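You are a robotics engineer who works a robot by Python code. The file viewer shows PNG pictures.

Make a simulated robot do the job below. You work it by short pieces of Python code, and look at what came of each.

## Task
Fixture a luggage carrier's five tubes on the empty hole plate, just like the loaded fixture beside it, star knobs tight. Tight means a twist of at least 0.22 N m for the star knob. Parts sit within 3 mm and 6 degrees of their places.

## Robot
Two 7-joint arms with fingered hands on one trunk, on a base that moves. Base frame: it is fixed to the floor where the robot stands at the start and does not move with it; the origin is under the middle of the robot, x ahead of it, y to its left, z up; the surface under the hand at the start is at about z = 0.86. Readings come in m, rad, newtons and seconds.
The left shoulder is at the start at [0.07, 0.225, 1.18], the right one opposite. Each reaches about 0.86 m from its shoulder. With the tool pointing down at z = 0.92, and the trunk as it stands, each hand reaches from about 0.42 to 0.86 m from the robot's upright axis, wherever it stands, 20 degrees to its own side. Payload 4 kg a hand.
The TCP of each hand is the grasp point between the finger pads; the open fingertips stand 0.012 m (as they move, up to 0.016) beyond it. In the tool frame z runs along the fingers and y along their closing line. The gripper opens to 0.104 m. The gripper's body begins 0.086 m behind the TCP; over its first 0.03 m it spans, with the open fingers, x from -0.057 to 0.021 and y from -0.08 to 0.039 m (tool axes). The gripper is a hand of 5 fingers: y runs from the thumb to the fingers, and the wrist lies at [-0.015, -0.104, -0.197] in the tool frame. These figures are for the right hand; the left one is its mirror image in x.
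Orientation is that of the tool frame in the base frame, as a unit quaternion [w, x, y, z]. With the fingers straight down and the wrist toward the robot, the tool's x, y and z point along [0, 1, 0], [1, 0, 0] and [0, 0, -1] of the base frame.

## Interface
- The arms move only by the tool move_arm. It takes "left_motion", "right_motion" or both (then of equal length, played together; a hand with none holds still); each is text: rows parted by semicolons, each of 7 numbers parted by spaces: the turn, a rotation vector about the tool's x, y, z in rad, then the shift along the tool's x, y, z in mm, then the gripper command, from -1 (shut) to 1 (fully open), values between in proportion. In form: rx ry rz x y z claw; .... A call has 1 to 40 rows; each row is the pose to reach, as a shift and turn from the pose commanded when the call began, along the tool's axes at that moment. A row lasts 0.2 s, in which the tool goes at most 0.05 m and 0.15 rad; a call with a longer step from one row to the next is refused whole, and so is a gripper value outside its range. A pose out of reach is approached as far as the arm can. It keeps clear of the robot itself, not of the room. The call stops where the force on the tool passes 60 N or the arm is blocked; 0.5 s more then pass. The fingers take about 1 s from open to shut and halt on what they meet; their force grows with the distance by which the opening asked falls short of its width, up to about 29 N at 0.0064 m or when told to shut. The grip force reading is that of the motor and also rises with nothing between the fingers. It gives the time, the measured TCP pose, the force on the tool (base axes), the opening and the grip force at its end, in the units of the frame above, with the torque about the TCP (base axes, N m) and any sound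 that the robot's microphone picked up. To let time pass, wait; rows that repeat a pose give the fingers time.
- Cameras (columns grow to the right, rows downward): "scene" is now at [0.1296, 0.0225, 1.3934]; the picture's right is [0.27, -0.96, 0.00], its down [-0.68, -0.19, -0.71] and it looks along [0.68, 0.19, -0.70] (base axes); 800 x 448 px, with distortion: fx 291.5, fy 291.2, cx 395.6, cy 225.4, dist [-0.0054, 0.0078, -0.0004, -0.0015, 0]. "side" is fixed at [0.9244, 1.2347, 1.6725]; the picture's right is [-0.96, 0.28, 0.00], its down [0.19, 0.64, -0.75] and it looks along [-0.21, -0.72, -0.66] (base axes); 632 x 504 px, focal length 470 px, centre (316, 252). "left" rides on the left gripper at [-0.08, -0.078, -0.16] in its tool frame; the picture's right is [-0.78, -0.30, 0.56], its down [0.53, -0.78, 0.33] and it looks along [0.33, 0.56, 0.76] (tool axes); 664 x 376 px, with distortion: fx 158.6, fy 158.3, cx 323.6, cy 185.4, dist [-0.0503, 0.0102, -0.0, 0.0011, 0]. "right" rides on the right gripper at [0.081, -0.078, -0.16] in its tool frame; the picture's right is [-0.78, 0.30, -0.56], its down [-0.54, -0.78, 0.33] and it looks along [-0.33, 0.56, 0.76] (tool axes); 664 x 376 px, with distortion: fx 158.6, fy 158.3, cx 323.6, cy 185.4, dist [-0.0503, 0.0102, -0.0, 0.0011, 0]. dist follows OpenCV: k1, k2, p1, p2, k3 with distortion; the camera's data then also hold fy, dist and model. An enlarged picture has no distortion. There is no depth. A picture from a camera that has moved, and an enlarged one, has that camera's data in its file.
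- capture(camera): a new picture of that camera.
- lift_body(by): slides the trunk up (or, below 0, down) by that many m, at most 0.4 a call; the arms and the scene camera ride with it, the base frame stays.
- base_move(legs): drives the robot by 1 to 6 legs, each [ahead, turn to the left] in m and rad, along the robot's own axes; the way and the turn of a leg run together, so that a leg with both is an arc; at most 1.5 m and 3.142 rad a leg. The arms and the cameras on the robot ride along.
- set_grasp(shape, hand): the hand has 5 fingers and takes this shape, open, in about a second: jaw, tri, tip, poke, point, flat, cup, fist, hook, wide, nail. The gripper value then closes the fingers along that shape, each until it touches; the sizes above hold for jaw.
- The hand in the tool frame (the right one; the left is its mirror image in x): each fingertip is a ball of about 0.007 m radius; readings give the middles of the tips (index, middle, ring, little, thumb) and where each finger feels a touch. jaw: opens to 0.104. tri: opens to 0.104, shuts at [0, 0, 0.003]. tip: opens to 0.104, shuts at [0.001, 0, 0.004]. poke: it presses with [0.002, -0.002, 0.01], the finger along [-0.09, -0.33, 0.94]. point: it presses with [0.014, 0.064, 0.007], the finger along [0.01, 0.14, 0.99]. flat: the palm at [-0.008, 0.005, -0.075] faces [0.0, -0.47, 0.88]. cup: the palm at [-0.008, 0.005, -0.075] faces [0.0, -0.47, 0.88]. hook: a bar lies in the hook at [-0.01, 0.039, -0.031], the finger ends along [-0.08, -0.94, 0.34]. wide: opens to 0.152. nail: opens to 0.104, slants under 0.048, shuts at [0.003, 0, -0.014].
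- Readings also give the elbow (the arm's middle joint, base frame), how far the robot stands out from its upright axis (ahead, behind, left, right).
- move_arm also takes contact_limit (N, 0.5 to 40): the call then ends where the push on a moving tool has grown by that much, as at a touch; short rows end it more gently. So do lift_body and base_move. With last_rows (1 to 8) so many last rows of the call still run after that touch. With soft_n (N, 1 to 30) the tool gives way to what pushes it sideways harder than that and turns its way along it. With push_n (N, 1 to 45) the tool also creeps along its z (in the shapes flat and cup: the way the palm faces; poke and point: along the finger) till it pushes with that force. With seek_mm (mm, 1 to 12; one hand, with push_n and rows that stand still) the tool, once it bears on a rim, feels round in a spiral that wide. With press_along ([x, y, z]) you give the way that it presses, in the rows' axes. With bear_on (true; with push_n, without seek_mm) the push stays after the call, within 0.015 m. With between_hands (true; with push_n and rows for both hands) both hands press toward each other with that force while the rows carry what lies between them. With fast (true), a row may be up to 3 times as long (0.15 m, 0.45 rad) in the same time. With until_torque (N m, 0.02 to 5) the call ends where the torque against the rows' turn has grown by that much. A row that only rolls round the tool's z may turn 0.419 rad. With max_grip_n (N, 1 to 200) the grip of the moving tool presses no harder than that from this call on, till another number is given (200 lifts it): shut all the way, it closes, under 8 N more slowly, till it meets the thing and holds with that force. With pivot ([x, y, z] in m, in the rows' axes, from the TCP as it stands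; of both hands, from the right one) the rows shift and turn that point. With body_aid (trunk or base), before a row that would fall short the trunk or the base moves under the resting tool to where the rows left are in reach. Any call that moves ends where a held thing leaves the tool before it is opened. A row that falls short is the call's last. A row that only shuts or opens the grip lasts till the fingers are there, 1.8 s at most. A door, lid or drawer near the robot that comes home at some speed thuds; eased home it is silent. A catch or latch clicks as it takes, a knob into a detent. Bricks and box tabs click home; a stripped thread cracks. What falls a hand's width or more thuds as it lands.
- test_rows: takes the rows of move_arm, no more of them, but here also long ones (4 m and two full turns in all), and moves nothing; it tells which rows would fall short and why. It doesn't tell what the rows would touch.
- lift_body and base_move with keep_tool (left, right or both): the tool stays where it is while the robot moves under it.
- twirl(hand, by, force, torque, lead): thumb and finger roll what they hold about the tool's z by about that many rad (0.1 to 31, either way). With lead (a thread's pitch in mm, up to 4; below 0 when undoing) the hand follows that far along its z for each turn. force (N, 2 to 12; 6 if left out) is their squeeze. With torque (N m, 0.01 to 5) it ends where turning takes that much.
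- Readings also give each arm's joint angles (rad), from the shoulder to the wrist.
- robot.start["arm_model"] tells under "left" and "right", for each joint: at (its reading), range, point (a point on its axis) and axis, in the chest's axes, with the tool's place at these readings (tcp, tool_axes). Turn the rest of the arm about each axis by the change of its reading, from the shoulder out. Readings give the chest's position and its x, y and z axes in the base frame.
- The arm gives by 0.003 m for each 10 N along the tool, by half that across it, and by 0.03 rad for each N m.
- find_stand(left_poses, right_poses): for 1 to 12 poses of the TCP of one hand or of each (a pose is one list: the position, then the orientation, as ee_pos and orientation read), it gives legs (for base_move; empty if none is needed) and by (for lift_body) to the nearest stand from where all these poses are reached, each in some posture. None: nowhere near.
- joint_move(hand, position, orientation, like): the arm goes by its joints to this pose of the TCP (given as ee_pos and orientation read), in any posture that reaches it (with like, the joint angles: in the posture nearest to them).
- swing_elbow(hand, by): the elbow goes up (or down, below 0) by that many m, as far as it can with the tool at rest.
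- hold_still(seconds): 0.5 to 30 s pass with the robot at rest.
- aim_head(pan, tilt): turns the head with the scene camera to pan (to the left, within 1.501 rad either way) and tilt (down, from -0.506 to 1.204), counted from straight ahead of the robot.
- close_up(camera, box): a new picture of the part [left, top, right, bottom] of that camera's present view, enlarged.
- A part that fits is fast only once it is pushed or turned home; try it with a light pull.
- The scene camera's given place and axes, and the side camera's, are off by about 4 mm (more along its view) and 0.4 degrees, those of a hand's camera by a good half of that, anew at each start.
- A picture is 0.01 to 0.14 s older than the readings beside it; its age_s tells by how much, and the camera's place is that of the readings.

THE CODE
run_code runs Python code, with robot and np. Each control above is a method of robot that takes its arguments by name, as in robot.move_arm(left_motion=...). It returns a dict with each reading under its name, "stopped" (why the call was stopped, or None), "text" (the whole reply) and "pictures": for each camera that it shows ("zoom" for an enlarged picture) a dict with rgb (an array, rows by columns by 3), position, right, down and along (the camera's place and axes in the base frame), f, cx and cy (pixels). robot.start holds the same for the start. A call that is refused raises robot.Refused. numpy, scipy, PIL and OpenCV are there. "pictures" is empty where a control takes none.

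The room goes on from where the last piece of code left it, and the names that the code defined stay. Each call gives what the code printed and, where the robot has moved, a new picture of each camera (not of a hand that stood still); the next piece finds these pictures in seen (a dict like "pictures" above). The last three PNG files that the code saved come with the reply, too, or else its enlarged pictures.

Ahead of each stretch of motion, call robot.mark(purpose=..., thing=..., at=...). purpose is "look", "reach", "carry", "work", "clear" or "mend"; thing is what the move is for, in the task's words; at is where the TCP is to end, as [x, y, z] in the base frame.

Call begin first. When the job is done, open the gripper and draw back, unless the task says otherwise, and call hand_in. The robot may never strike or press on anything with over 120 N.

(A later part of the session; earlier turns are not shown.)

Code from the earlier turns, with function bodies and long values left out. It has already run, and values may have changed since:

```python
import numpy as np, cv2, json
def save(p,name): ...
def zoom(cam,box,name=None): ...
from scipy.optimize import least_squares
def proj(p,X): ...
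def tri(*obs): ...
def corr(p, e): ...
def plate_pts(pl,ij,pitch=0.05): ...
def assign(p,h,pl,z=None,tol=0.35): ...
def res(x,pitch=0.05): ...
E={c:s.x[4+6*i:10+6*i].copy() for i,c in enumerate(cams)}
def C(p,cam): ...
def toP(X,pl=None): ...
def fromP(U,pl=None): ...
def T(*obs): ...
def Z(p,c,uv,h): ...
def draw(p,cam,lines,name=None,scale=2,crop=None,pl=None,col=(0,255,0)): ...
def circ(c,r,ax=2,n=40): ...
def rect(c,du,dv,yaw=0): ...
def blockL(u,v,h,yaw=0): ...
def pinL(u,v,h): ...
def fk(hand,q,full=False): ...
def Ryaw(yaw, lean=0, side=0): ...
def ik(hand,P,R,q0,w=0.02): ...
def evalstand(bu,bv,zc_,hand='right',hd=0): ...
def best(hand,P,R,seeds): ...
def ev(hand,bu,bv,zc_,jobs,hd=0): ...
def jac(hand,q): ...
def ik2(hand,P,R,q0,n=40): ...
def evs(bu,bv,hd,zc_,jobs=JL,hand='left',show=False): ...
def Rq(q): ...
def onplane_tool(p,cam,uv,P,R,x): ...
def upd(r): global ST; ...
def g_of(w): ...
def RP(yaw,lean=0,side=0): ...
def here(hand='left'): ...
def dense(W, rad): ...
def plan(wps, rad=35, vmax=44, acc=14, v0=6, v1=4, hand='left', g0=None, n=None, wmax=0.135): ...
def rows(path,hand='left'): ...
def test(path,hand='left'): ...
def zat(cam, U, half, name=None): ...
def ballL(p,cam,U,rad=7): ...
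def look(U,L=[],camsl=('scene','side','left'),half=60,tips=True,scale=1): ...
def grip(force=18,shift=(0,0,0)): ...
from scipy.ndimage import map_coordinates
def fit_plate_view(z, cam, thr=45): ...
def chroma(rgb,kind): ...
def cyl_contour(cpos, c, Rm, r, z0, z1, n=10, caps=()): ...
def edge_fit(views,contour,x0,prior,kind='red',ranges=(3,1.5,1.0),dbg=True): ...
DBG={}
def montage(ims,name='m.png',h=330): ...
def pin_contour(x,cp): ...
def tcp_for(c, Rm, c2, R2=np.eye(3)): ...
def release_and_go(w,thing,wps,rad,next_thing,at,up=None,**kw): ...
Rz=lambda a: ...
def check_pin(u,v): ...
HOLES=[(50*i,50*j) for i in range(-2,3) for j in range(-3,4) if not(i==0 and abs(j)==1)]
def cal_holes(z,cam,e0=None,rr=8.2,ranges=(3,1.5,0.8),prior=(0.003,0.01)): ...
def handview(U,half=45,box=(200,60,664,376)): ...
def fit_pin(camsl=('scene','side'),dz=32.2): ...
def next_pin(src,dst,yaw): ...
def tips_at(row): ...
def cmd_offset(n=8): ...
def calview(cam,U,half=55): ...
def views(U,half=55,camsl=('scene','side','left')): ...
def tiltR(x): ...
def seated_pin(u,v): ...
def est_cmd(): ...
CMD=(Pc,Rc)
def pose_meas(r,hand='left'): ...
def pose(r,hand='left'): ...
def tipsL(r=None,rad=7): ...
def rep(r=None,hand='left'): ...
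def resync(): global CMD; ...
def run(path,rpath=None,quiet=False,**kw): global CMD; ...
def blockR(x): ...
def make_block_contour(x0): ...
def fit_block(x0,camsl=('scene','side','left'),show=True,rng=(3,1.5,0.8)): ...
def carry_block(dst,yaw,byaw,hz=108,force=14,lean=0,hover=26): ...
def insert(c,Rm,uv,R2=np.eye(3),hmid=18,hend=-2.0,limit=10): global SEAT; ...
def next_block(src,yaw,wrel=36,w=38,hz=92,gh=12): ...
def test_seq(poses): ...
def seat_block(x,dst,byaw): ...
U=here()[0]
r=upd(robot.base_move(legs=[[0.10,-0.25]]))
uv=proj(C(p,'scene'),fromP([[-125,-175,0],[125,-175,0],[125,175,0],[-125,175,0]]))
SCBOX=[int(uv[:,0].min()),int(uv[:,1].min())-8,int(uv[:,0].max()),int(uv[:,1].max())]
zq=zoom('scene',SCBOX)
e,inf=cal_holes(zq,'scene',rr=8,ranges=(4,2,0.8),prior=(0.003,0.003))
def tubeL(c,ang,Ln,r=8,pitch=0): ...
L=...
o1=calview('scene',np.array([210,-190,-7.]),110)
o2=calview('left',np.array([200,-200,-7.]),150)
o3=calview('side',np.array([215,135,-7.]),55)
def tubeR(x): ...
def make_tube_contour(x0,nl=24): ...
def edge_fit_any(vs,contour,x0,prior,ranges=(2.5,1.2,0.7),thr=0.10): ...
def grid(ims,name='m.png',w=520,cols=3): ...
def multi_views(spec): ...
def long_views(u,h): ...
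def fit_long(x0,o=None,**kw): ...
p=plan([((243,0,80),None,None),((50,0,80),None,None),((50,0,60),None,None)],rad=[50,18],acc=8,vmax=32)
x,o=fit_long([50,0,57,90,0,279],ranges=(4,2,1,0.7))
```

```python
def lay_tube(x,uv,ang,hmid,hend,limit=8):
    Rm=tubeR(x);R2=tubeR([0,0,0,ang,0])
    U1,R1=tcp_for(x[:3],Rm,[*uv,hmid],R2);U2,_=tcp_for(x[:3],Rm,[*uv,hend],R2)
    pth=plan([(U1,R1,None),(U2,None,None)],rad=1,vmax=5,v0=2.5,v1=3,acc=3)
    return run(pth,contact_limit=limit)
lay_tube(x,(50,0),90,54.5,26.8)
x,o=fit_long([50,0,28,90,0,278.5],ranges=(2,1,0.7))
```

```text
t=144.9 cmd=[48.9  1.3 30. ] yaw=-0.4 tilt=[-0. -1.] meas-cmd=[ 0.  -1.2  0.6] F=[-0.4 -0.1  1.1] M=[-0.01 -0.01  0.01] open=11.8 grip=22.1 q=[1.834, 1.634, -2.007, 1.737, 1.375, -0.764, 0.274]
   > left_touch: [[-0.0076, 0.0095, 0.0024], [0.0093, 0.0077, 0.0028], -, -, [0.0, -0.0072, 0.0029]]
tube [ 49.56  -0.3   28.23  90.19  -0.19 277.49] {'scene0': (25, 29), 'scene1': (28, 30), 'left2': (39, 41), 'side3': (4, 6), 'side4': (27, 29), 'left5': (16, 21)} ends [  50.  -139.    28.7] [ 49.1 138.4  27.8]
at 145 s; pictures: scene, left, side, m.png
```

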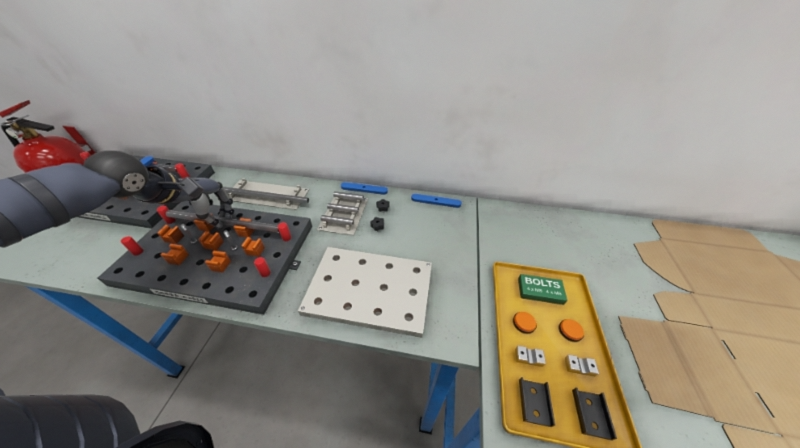

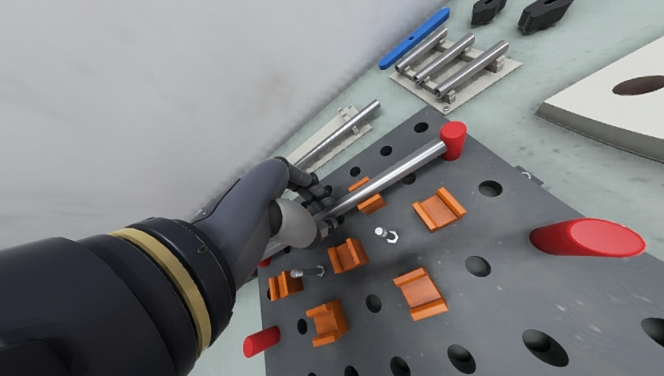

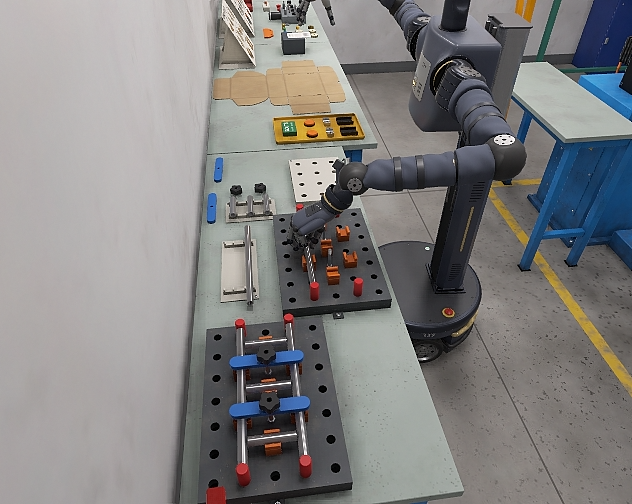

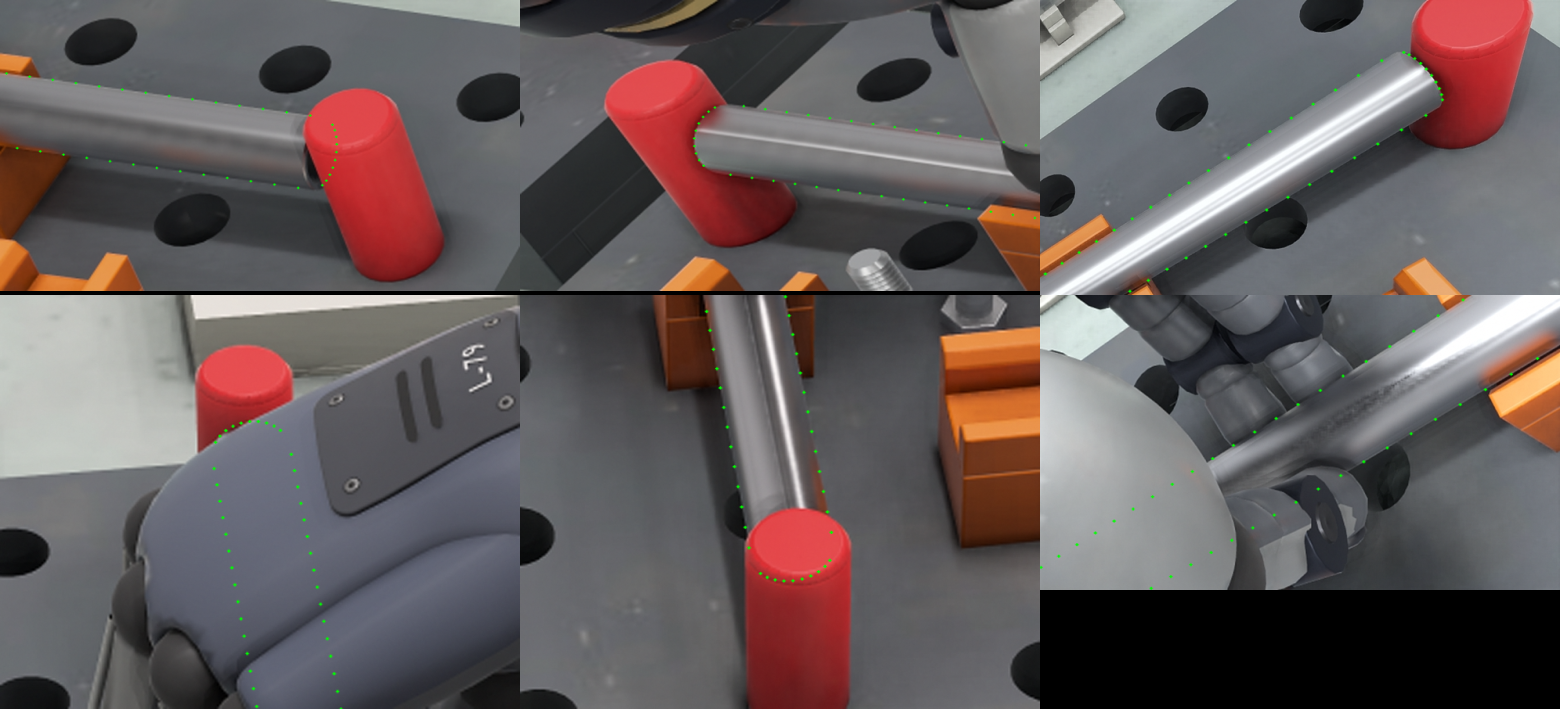

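```python
U=here()[0]
release_and_go(23,'long tube',[((U[0],U[1],75),None,None),((195,0.8,75),RP(0),27),((195,0.8,-4.5),None,None)],[26,45],'long tube',(195,0,-4.5),acc=10)
grip(22)
robot.mark(purpose='carry',thing='long tube',at=fromP([-50,0,31])[0].tolist())
p=plan([((195,0.8,84),None,None),((-51,1.2,84),RP(0,14),None),((-51,1.2,60),None,None)],rad=[50,20],acc=8,vmax=34)
t=robot.test_rows(left_motion=rows(p))['text'];assert t.startswith('every'),t
run(p)
x,o=fit_long([-49.5,0,57,90,0,278],ranges=(4,2,1,0.7))
```

```text
t=148.7 cmd=[195.    0.8  -4.5] yaw=0.0 tilt=[0. 0.] meas-cmd=[-0.2 -0.8 -0.9] F=[-0.6 -0.5  0.3] M=[ 0.04 -0.01 -0.01] open=28.4 grip=0.0 q=[1.646, 1.119, -2.037, 1.107, 1.742, -0.583, 0.068]
t=150.0 cmd=[195.    0.8  -4.5] yaw=0.0 tilt=[0. 0.] meas-cmd=[-0.5 -0.9 -1.3] F=[0.2 0.3 0.1] M=[-0.02  0.03  0.03] open=13.3 grip=21.7 q=[1.646, 1.119, -2.039, 1.107, 1.74, -0.583, 0.07]
   > left_touch: [[-0.0093, 0.0068, 0.0032], [0.0084, 0.0074, 0.0031], -, -, [-0.0005, -0.0083, 0.0031]]
t=153.1 cmd=[-51.    1.2  60. ] yaw=-0.0 tilt=[-14.   0.] meas-cmd=[-0.3 -0.5 -0.3] F=[-0.1 -0.5 -1.4] M=[ 0.   -0.01 -0.02] open=10.5 grip=22.2 q=[1.981, 2.147, -2.005, 2.131, 1.196, -0.731, 0.18]
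   > left_touch: [[-0.0076, 0.007, 0.0031], [0.0082, 0.0076, 0.0035], -, -, [0.0006, -0.0083, 0.003]]
tube [-50.61  -1.37  56.13  88.64  -0.33 277.03] {'scene0': (30, 36), 'scene1': (2, 5), 'left2': (42, 42), 'side3': (20, 28), 'side4': (30, 36), 'left5': (17, 19)} ends [ -53.9 -139.8   56.9] [-47.3 137.1  55.3]
at 153 s; pictures: scene, left, side, m.png
```

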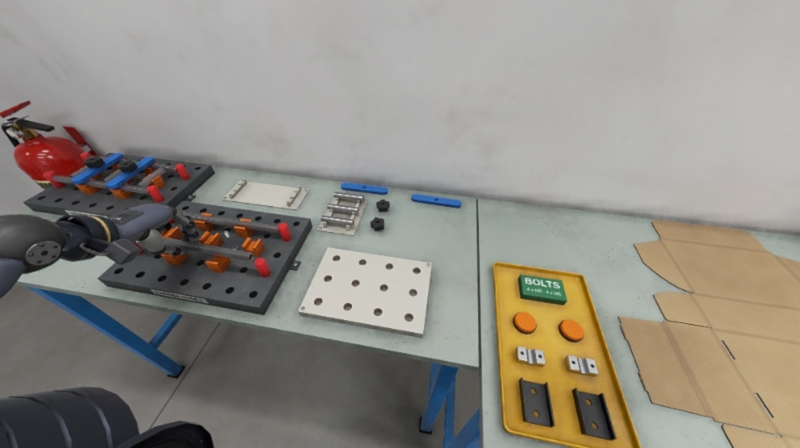

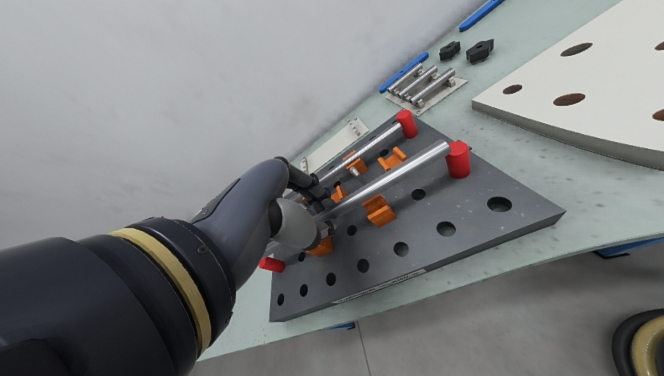

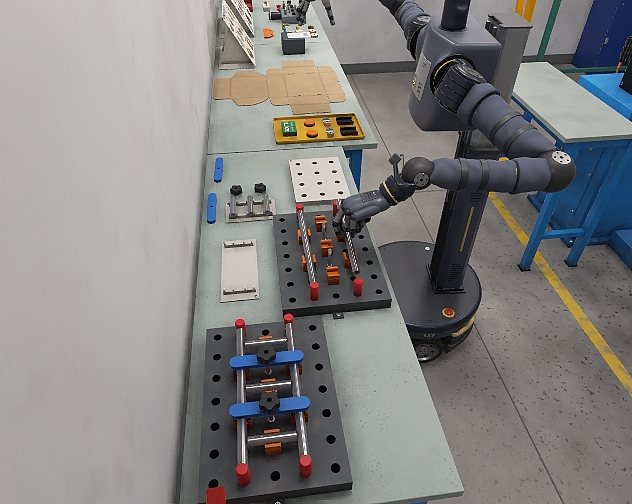

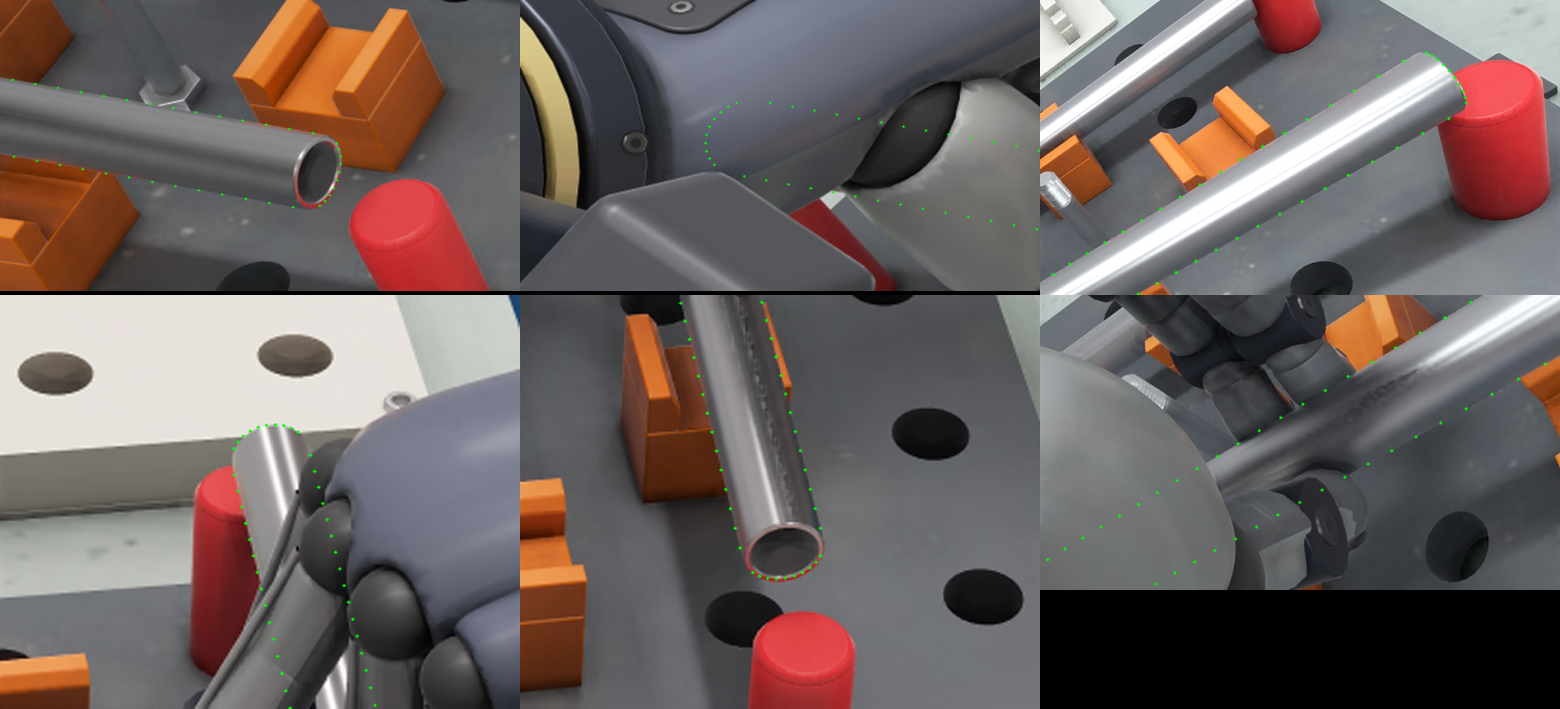

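```python
x[1]=-1.0
lay_tube(x,(-50.2,0),90,54.0,26.8)
x,o=fit_long([-50,0,28,90,0,278],ranges=(2,1,0.7))
```

```text
t=154.8 cmd=[-50.6   2.2  30.7] yaw=1.3 tilt=[-14.    0.3] meas-cmd=[-0.9  1.   1.6] F=[-0.1 -0.1 -0.3] M=[ 0.06 -0.03 -0.02] open=10.3 grip=21.9 q=[1.977, 2.143, -2.1, 2.11, 1.1, -0.651, 0.243]
   > left_touch: [[-0.0075, 0.0071, 0.0031], [0.0082, 0.0077, 0.003], -, -, [0.0, -0.008, 0.0031]]
tube [-50.44   0.83  28.25  90.94   0.34 277.  ] {'scene0': (19, 27), 'scene1': (5, 10), 'left2': (37, 42), 'side3': (23, 28), 'side4': (27, 32), 'left5': (18, 20)} ends [ -48.2 -137.7   27.4] [-52.7 139.3  29.1]
at 155 s; pictures: scene, left, side, m.png
```

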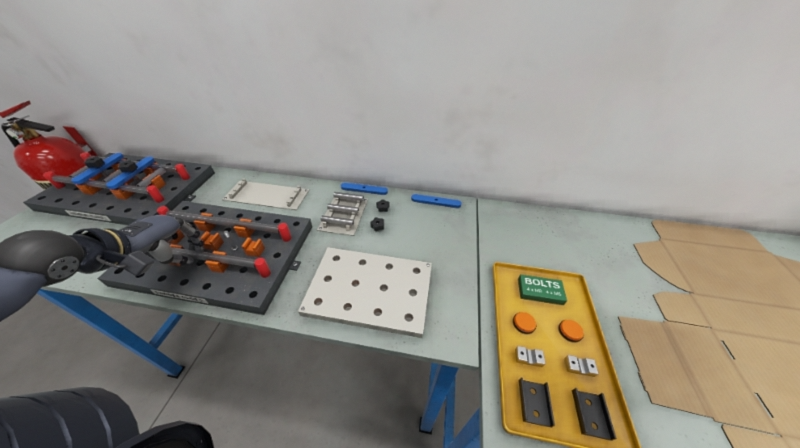

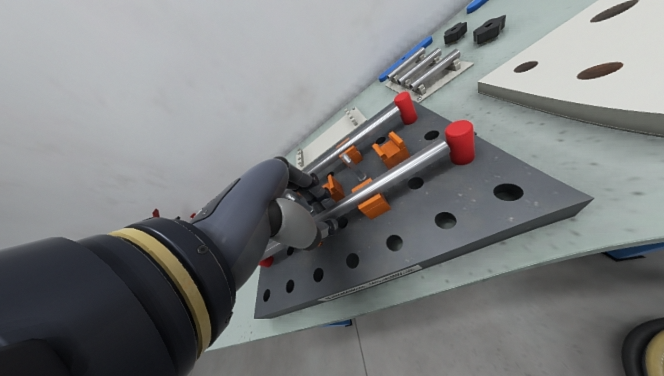

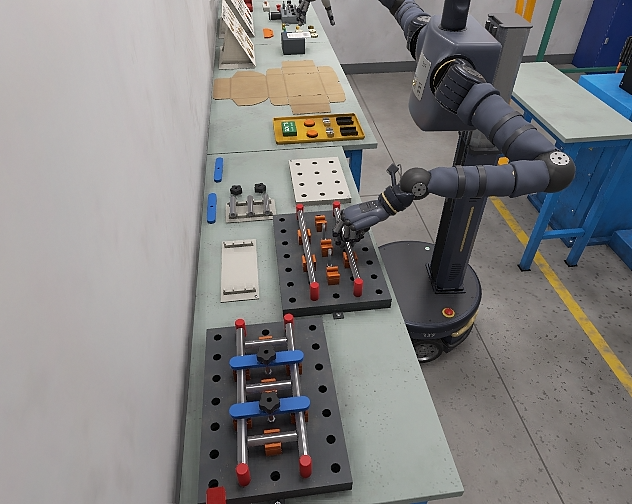

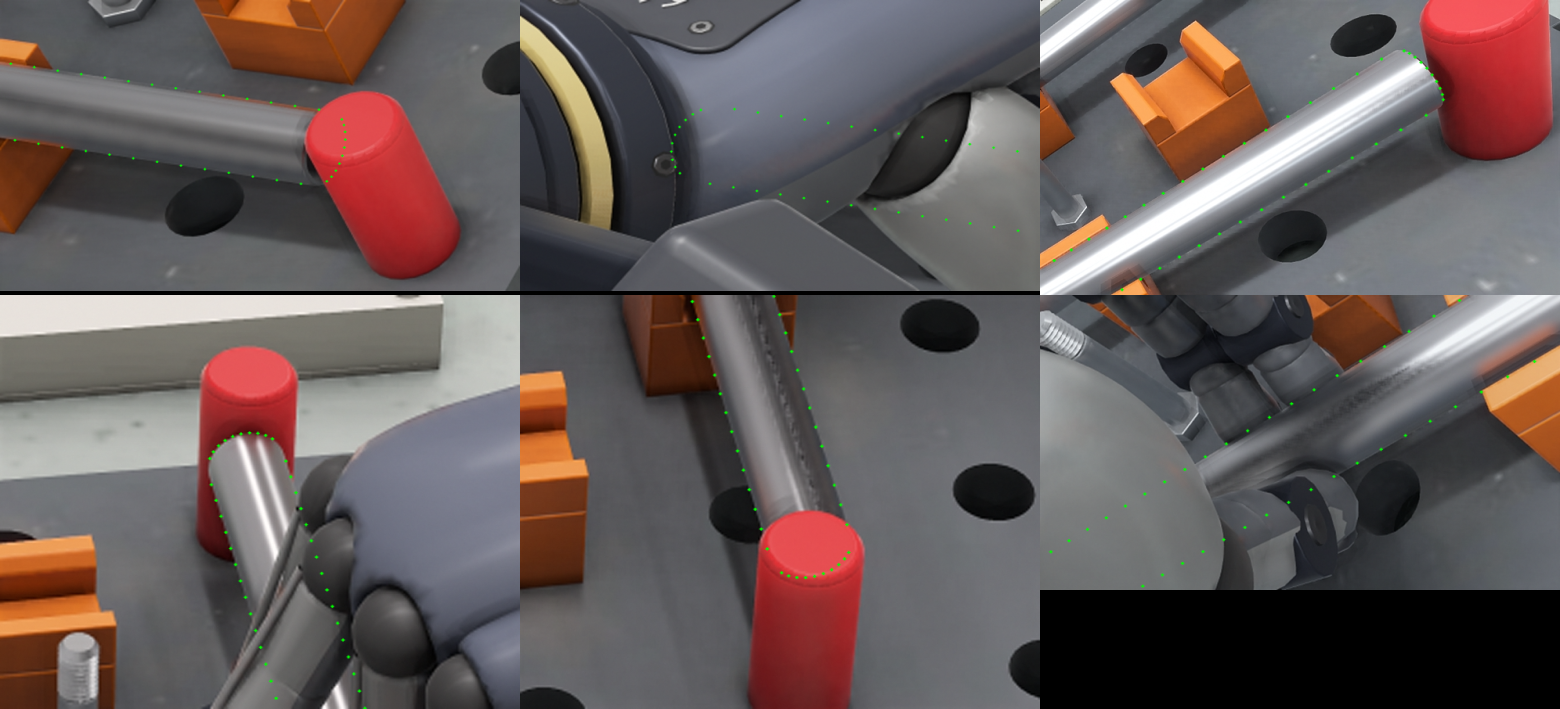

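```python
U1,R1=tcp_for(x[:3],tubeR(x),[-50.2,0.2,27.8],tubeR([0,0,0,90.1,0.1]))
run([(fromP(U1)[0],R1,-1)],quiet=True)
U=here()[0]
def fit_short(x0,**kw):
    x0=np.array(x0,float);o=multi_views([('scene',x0[:3],65),('side',x0[:3],60),('left',x0[:3],70)])
    x,info=edge_fit_any(o,make_tube_contour(x0,nl=20),x0,np.array([3,3,3,3,3,0.3]),**kw)
    a=tubeR(x)[:,2]*x[5]/2;print('tube',x.round(2),info,'ends',(x[:3]-a).round(1),(x[:3]+a).round(1));grid([DBG[c] for c in o]);return x,o
src=(233,-240.3)
release_and_go(21,'long tube',[((U[0]-2,U[1],U[2]+16),None,None),((U[0]-2,U[1],88),None,None),((*src,80),RP(0),27),((*src,-0.8),None,None)],[2,28,45],'short tube',(*src,-0.8),acc=10)
x,o=fit_long([-50,0,28,90,0,278],ranges=(2,1,0.7))
o=look((*src,-5),tubeL((*src,-7.3),90,81),half=55)
```

```text
t=160.2 cmd=[ 233.  -240.3   -0.8] yaw=0.0 tilt=[0. 0.] meas-cmd=[-1.  -0.4 -0. ] F=[-0.9 -0.   0.2] M=[-0.01 -0.    0.  ] open=27.3 grip=0.1 q=[1.686, 0.761, -2.066, 1.332, 1.206, -0.717, 0.946]
tube [-50.19   0.21  27.79  90.76  -0.05 277.71] {'scene0': (21, 27), 'scene1': (25, 37), 'left2': (0, 0), 'side3': (27, 28), 'side4': (25, 30), 'left5': (0, 0)} ends [ -48.4 -138.6   27.9] [-52.  139.   27.7]
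at 160 s; pictures: scene, left, side, z1.png, z2.png, z3.png
```

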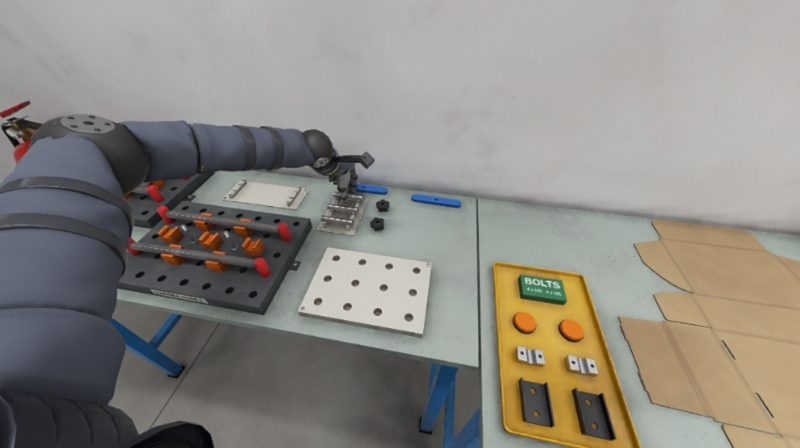

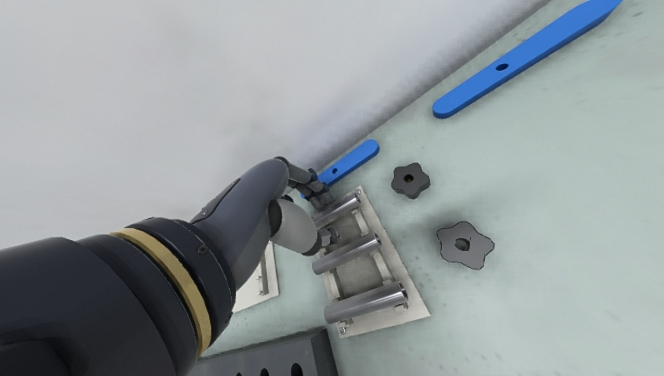

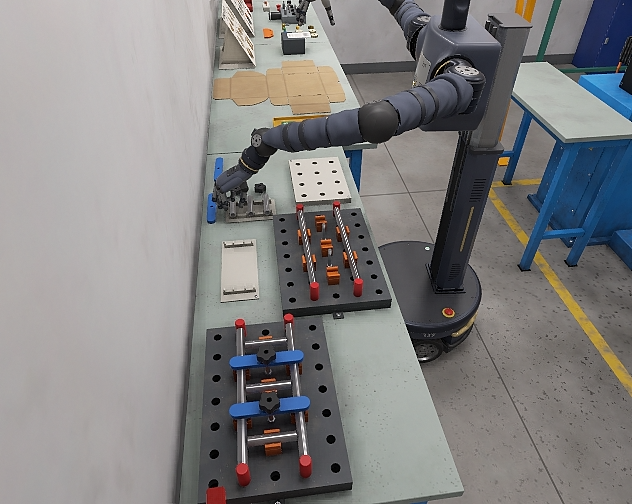

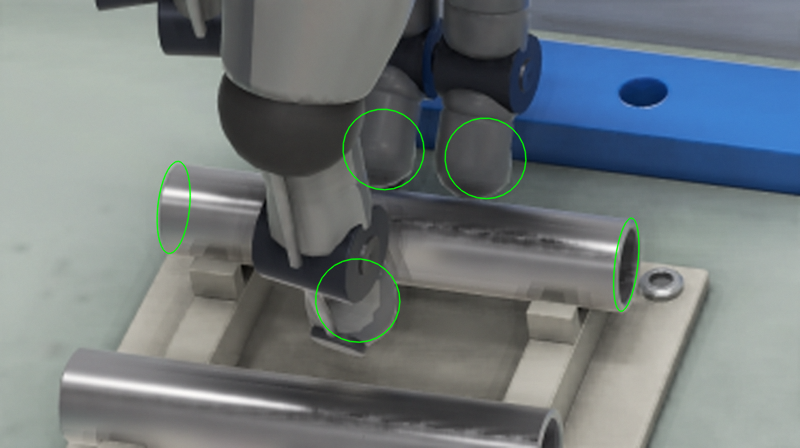

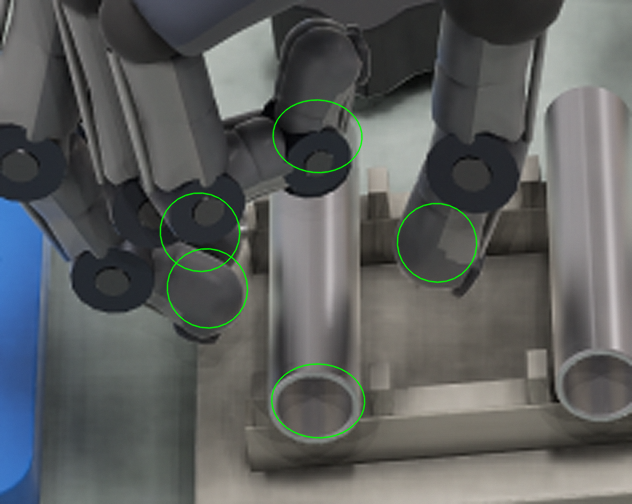

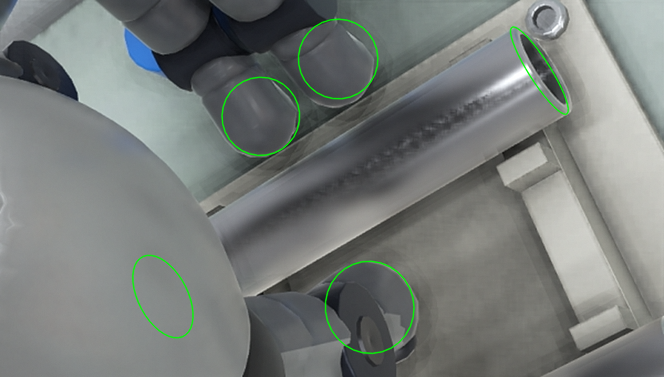

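```python
def carry_short(dst,yaw,force=11,off=0):
    grip(force);Ug=here()[0]
    robot.mark(purpose='carry',thing='short tube',at=fromP([*dst,41])[0].tolist())
    d=(dst[0]+off,dst[1])
    p=plan([((Ug[0],Ug[1],Ug[2]+14),None,None),((Ug[0],Ug[1],92),None,None),((*d,92),RP(yaw),None),((*d,54),None,None)],rad=[1,45,26],acc=10,vmax=40)
    t=robot.test_rows(left_motion=rows(p))['text']
    if not t.startswith('every'): print(t);return None,None
    run(p)
    return fit_short([*dst,47,0,0,82],ranges=(4,2,1,0.7))
x,o=carry_short((0,100),90)
```

```text
t=161.9 cmd=[ 233.  -240.3   -0.8] yaw=0.0 tilt=[0. 0.] meas-cmd=[-0.9  1.1  1.7] F=[2.4 0.9 1.4] M=[ 0.02 -0.01  0.02] open=9.8 grip=10.6 q=[1.688, 0.761, -2.066, 1.332, 1.206, -0.717, 0.946]
   > left_touch: [[-0.0095, 0.0063, 0.0063], [0.0078, 0.0062, 0.0059], -, -, [0.0001, -0.0081, 0.0044]]
t=163.0 cmd=[ 232.  -239.4   25.2] yaw=0.1 tilt=[-0.   0.1] meas-cmd=[ 1.  -0.5 -0.4] F=[-0.1 -1.  -0.3] M=[-0.02  0.03  0.  ] open=0.0 grip=4.7 q=[1.717, 0.777, -2.035, 1.351, 1.232, -0.766, 0.909]
   > stopped in row 4 (left hand): the held thing left the tool; the commanded pose is now the measured one
tube [  3.32 100.83  47.47  -0.18   0.13  78.66] {'scene0': (20, 24), 'side1': (18, 25), 'left2': (0, 0)} ends [-36.  101.   47.4] [ 42.7 100.7  47.6]
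at 163 s; pictures: scene, left, side, m.png
```

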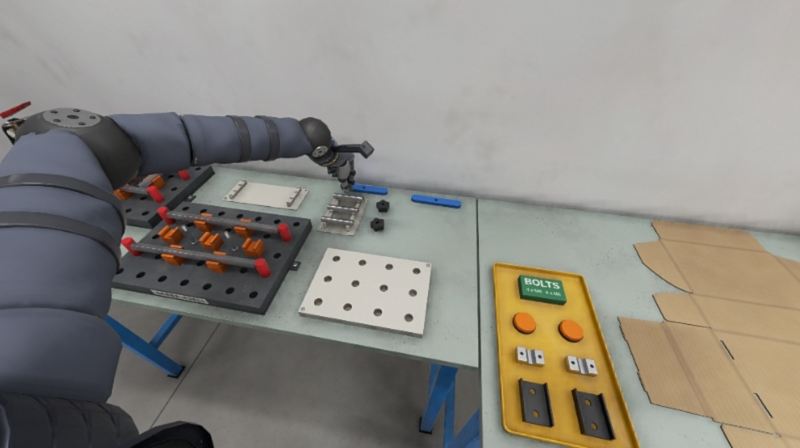

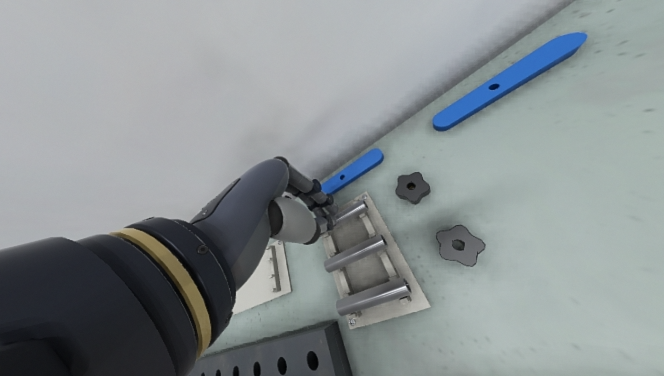

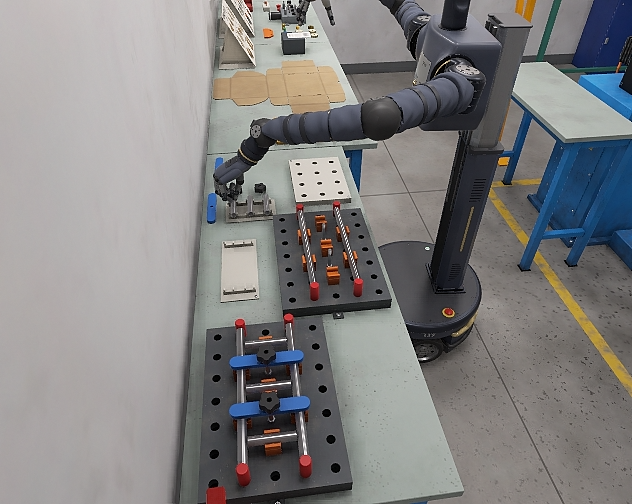

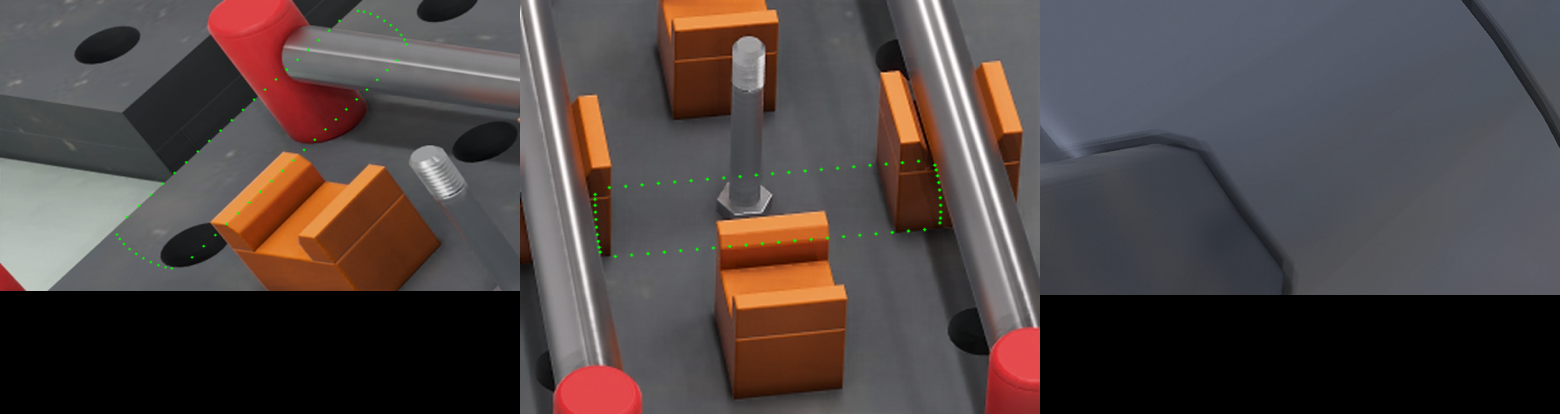

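```python
for u in (233,184.3,136.5):
    x0=np.array([u,-240.3,-7.5,90,0,82.]);o=multi_views([('scene',x0[:3],65),('side',x0[:3],60)])
    z=zat('left',x0[:3],60);o['left']=corr(z,E['left'])
    x,info=edge_fit_any({k:o[k] for k in o if k!='left'},make_tube_contour(x0,nl=20),x0,np.array([3,3,3,3,3,0.5]));print(x.round(2),info)
    if u==233: grid([DBG[c] for c in o if c!='left']+[z['rgb']])
```

```text
[ 232.   -239.99   -8.16   89.89   -0.3    80.5 ] {'scene0': (45, 51), 'side1': (35, 41)}
[ 184.07 -239.84   -8.28   89.89   -0.17   80.48] {'scene0': (41, 47), 'side1': (47, 52)}
[ 137.73 -239.77   -8.16   89.9    -0.18   80.36] {'scene0': (51, 55), 'side1': (43, 44)}
at 163 s; pictures: m.png
```

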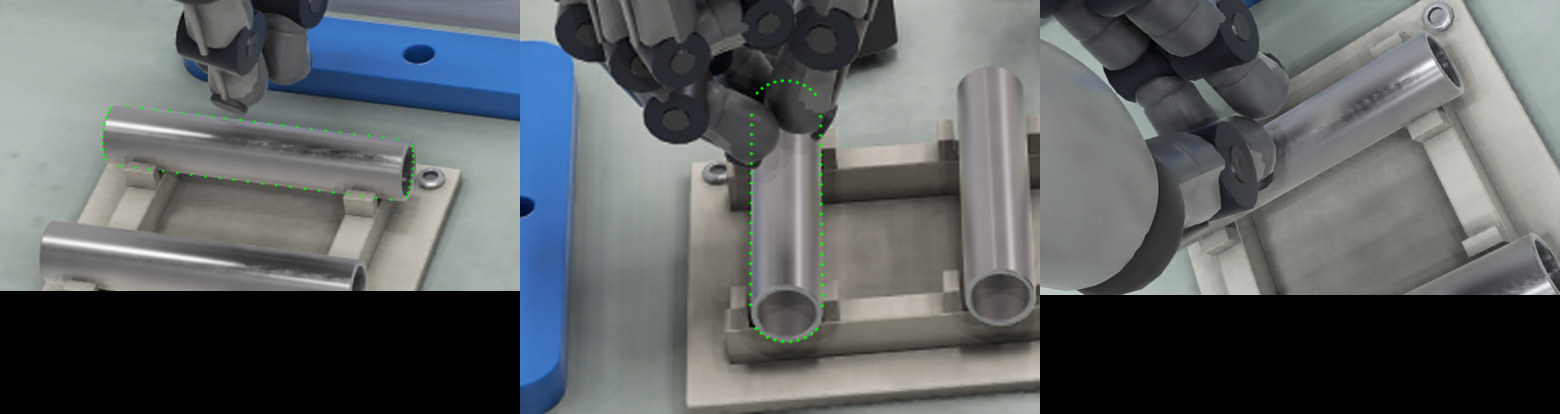

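```python
robot.mark(purpose='mend',thing='short tube',at=fromP([232.3,-240,-4.5])[0].tolist())
run([(fromP([232.3,-240,h])[0],RP(0),g_of(27)) for h in (23,17,8,0,-4.5)])
def carry_short(dst,yaw,force=13,off=0):
    grip(force);Ug=here()[0]
    robot.mark(purpose='carry',thing='short tube',at=fromP([*dst,41])[0].tolist())
    d=(dst[0]+off,dst[1])
    p=plan([((Ug[0],Ug[1],Ug[2]+14),None,None),((Ug[0],Ug[1],92),None,None),((*d,92),RP(yaw),None),((*d,54),None,None)],rad=[1,45,26],acc=10,vmax=40)
    t=robot.test_rows(left_motion=rows(p))['text']
    if not t.startswith('every'): print(t);return None,None
    if run(p)['stopped']: return None,None
    return fit_short([*dst,50.5,0,0,81],ranges=(4,2,1,0.7))
x,o=carry_short((0,100),90)
```

```text
t=164.5 cmd=[ 232.3 -240.    -4.5] yaw=0.0 tilt=[0. 0.] meas-cmd=[ 0.6 -0.4 -1.3] F=[-0.3  0.4  0. ] M=[-0.01  0.03  0.  ] open=25.4 grip=0.0 q=[1.655, 0.761, -2.033, 1.323, 1.185, -0.723, 0.942]
t=165.6 cmd=[ 232.3 -240.    -4.5] yaw=0.0 tilt=[0. 0.] meas-cmd=[ 0.6 -0.1 -1.2] F=[-0.  -0.4  0.4] M=[-0.03 -0.01  0.02] open=10.8 grip=12.9 q=[1.655, 0.763, -2.033, 1.323, 1.185, -0.723, 0.942]
   > left_touch: [[-0.0083, 0.0078, 0.0034], [0.0093, 0.007, 0.0027], -, -, [-0.0006, -0.0082, 0.0029]]
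t=170.6 cmd=[ -0. 100.  54.] yaw=90.0 tilt=[0. 0.] meas-cmd=[-0.7 -0.1  1.4] F=[-0.4 -0.2 -0.4] M=[ 0.   -0.01  0.03] open=9.8 grip=13.4 q=[1.953, 1.496, -2.098, 1.672, 0.962, -1.606, 1.868]
   > left_touch: [[-0.008, 0.0073, 0.0037], [0.0083, 0.007, 0.0032], -, -, [0.0008, -0.0077, 0.0033]]
tube [ 0.04 99.8  51.95 -0.63 -0.78 81.33] {'scene0': (31, 47), 'side1': (31, 42), 'left2': (24, 34)} ends [-40.6 100.3  52.5] [40.7 99.4 51.4]
at 171 s; pictures: scene, left, side, m.png
```

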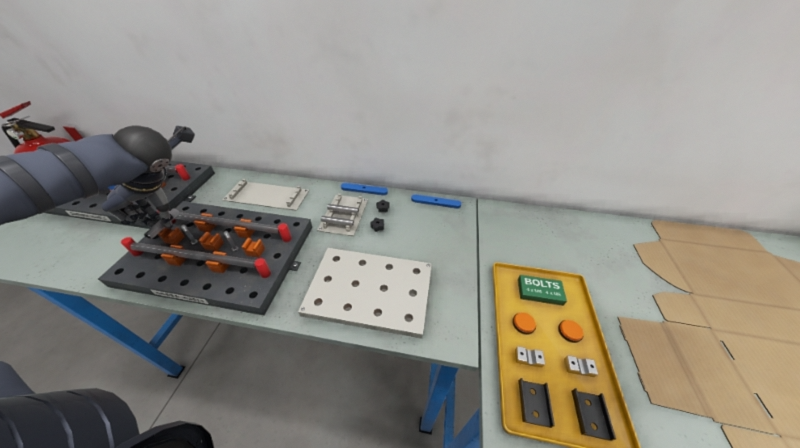

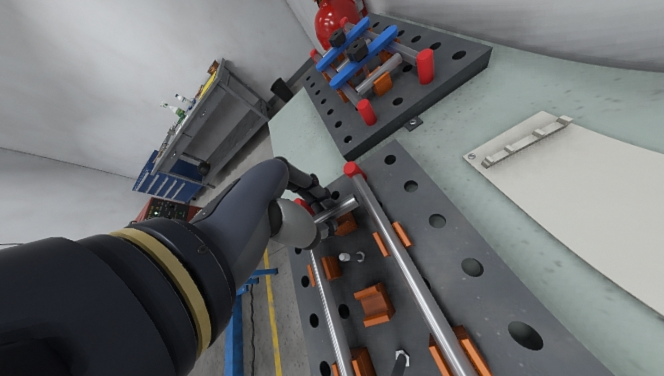

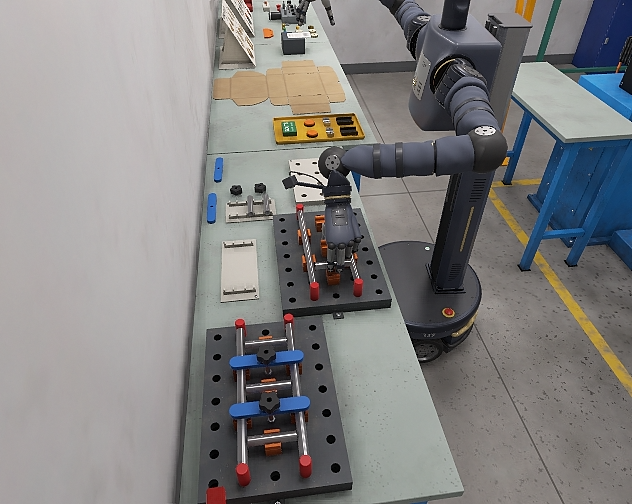

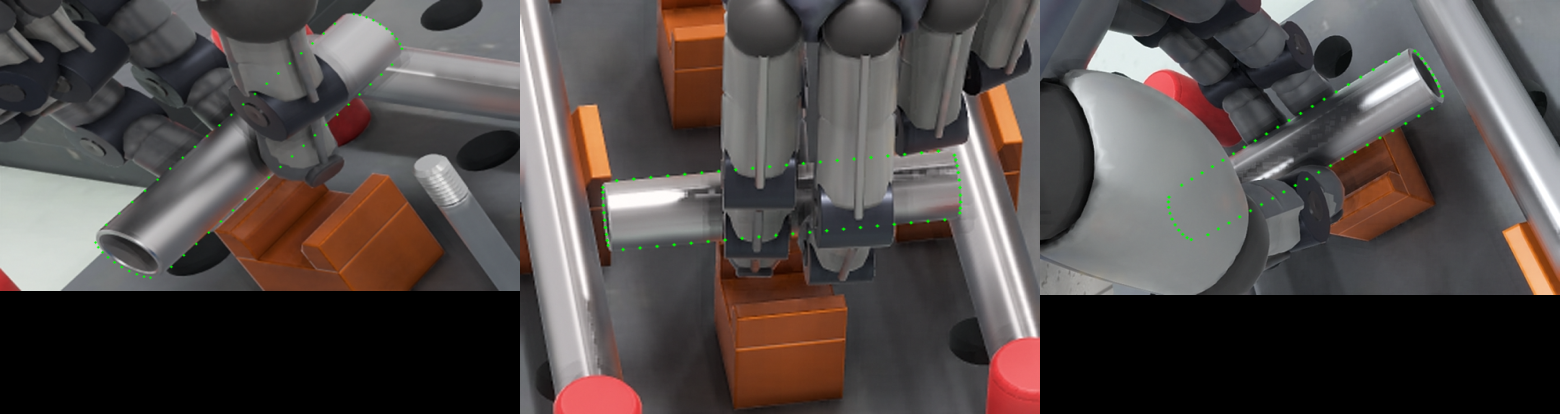

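```python
lay_tube(x,(-0.5,99.6),0,48,35.5,limit=3)
x,o=fit_short([-0.5,99.6,here()[0][2]-2.5,0,0,81],ranges=(3,1.5,0.7))
```

```text
t=172.1 cmd=[-0.8 99.7 41.4] yaw=90.7 tilt=[-0.1 -0.8] meas-cmd=[1.1 0.8 0.5] F=[0.7 0.1 0.5] M=[ 0.01  0.   -0.01] open=9.7 grip=12.8 q=[1.92, 1.492, -2.103, 1.674, 0.955, -1.574, 1.913]
   > left_touch: [[-0.0083, 0.007, 0.0035], [0.0089, 0.0072, 0.0037], -, -, [-0.0002, -0.0089, 0.003]]
   > stopped in row 4 (left hand): the force on the tool changed by as much as was asked; the commanded pose now lies on the row's line, as far along as the tool got
tube [-0.3  99.55 38.9   0.89  0.2  80.  ] {'scene0': (31, 41), 'side1': (32, 41), 'left2': (22, 30)} ends [-40.3  98.9  38.8] [ 39.7 100.2  39. ]
at 172 s; pictures: scene, left, side, m.png
```

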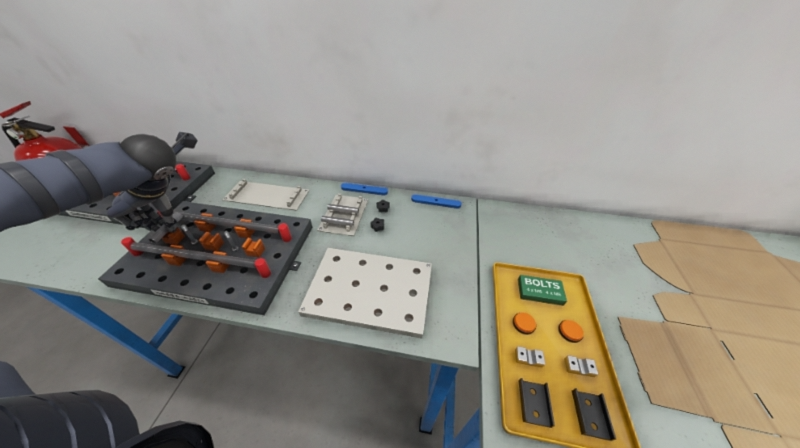

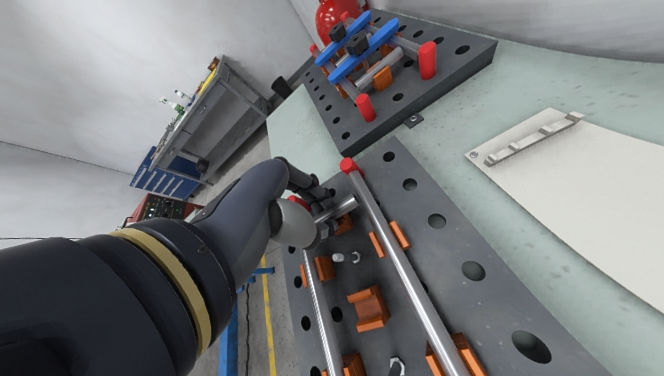

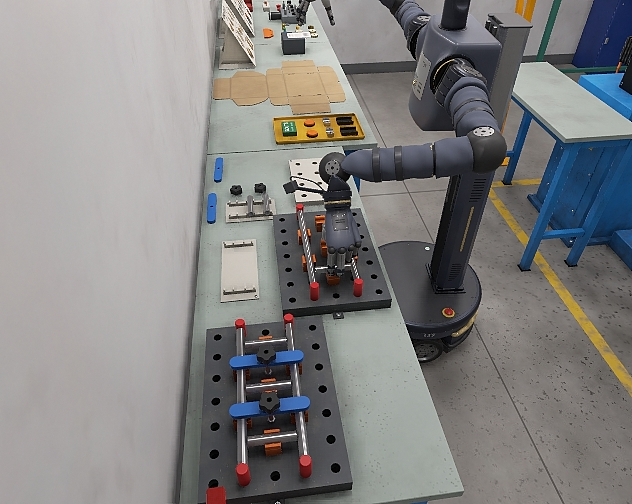

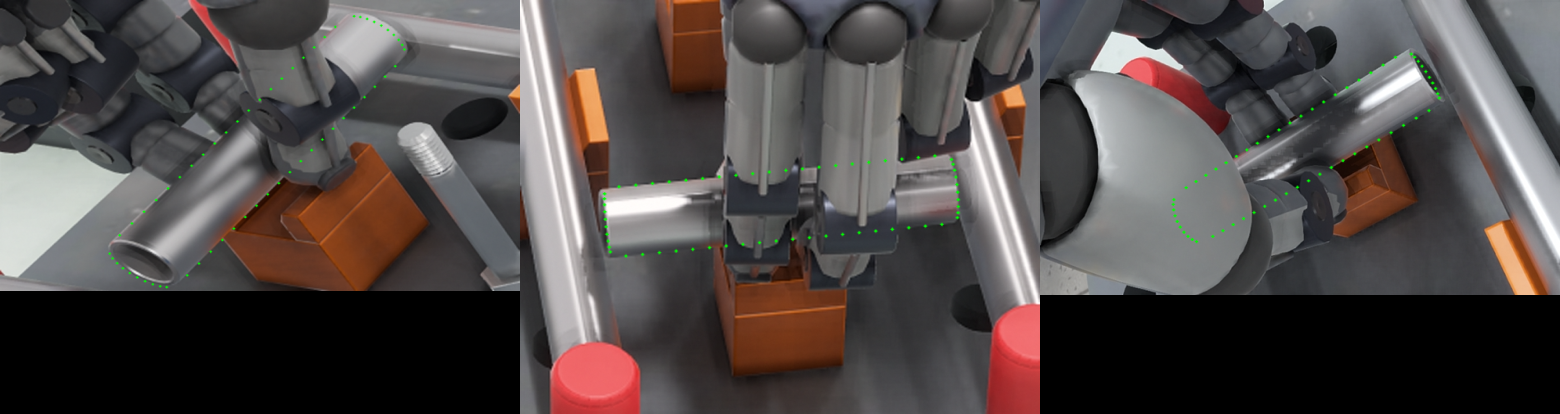

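```python
def let_in(du,dv=0,dyaw=0):
    U=here()[0];R=Rz(dyaw)@CMD[1]
    P=fromP(U+[du,dv,0])[0]
    run([(P,R,-1),(P,R,-1)],quiet=True) if max(abs(du),abs(dv))>0.5 or abs(dyaw)>1 else None
    robot.mark(purpose='clear',thing='short tube',at=CMD[0].tolist())
    run([(CMD[0],CMD[1],g_of(22))],quiet=True)
let_in(-1.0,0,-0.5)
x,o=fit_short([-0.5,99.6,28,0,0,81],ranges=(3,1.5,0.7))
```

```text
tube [ -1.66 100.04  27.63  -1.9    0.    81.33] {'scene0': (41, 45), 'side1': (36, 42), 'left2': (35, 38)} ends [-42.3 101.4  27.6] [39.  98.7 27.6]
at 174 s; pictures: scene, left, side, m.png
```

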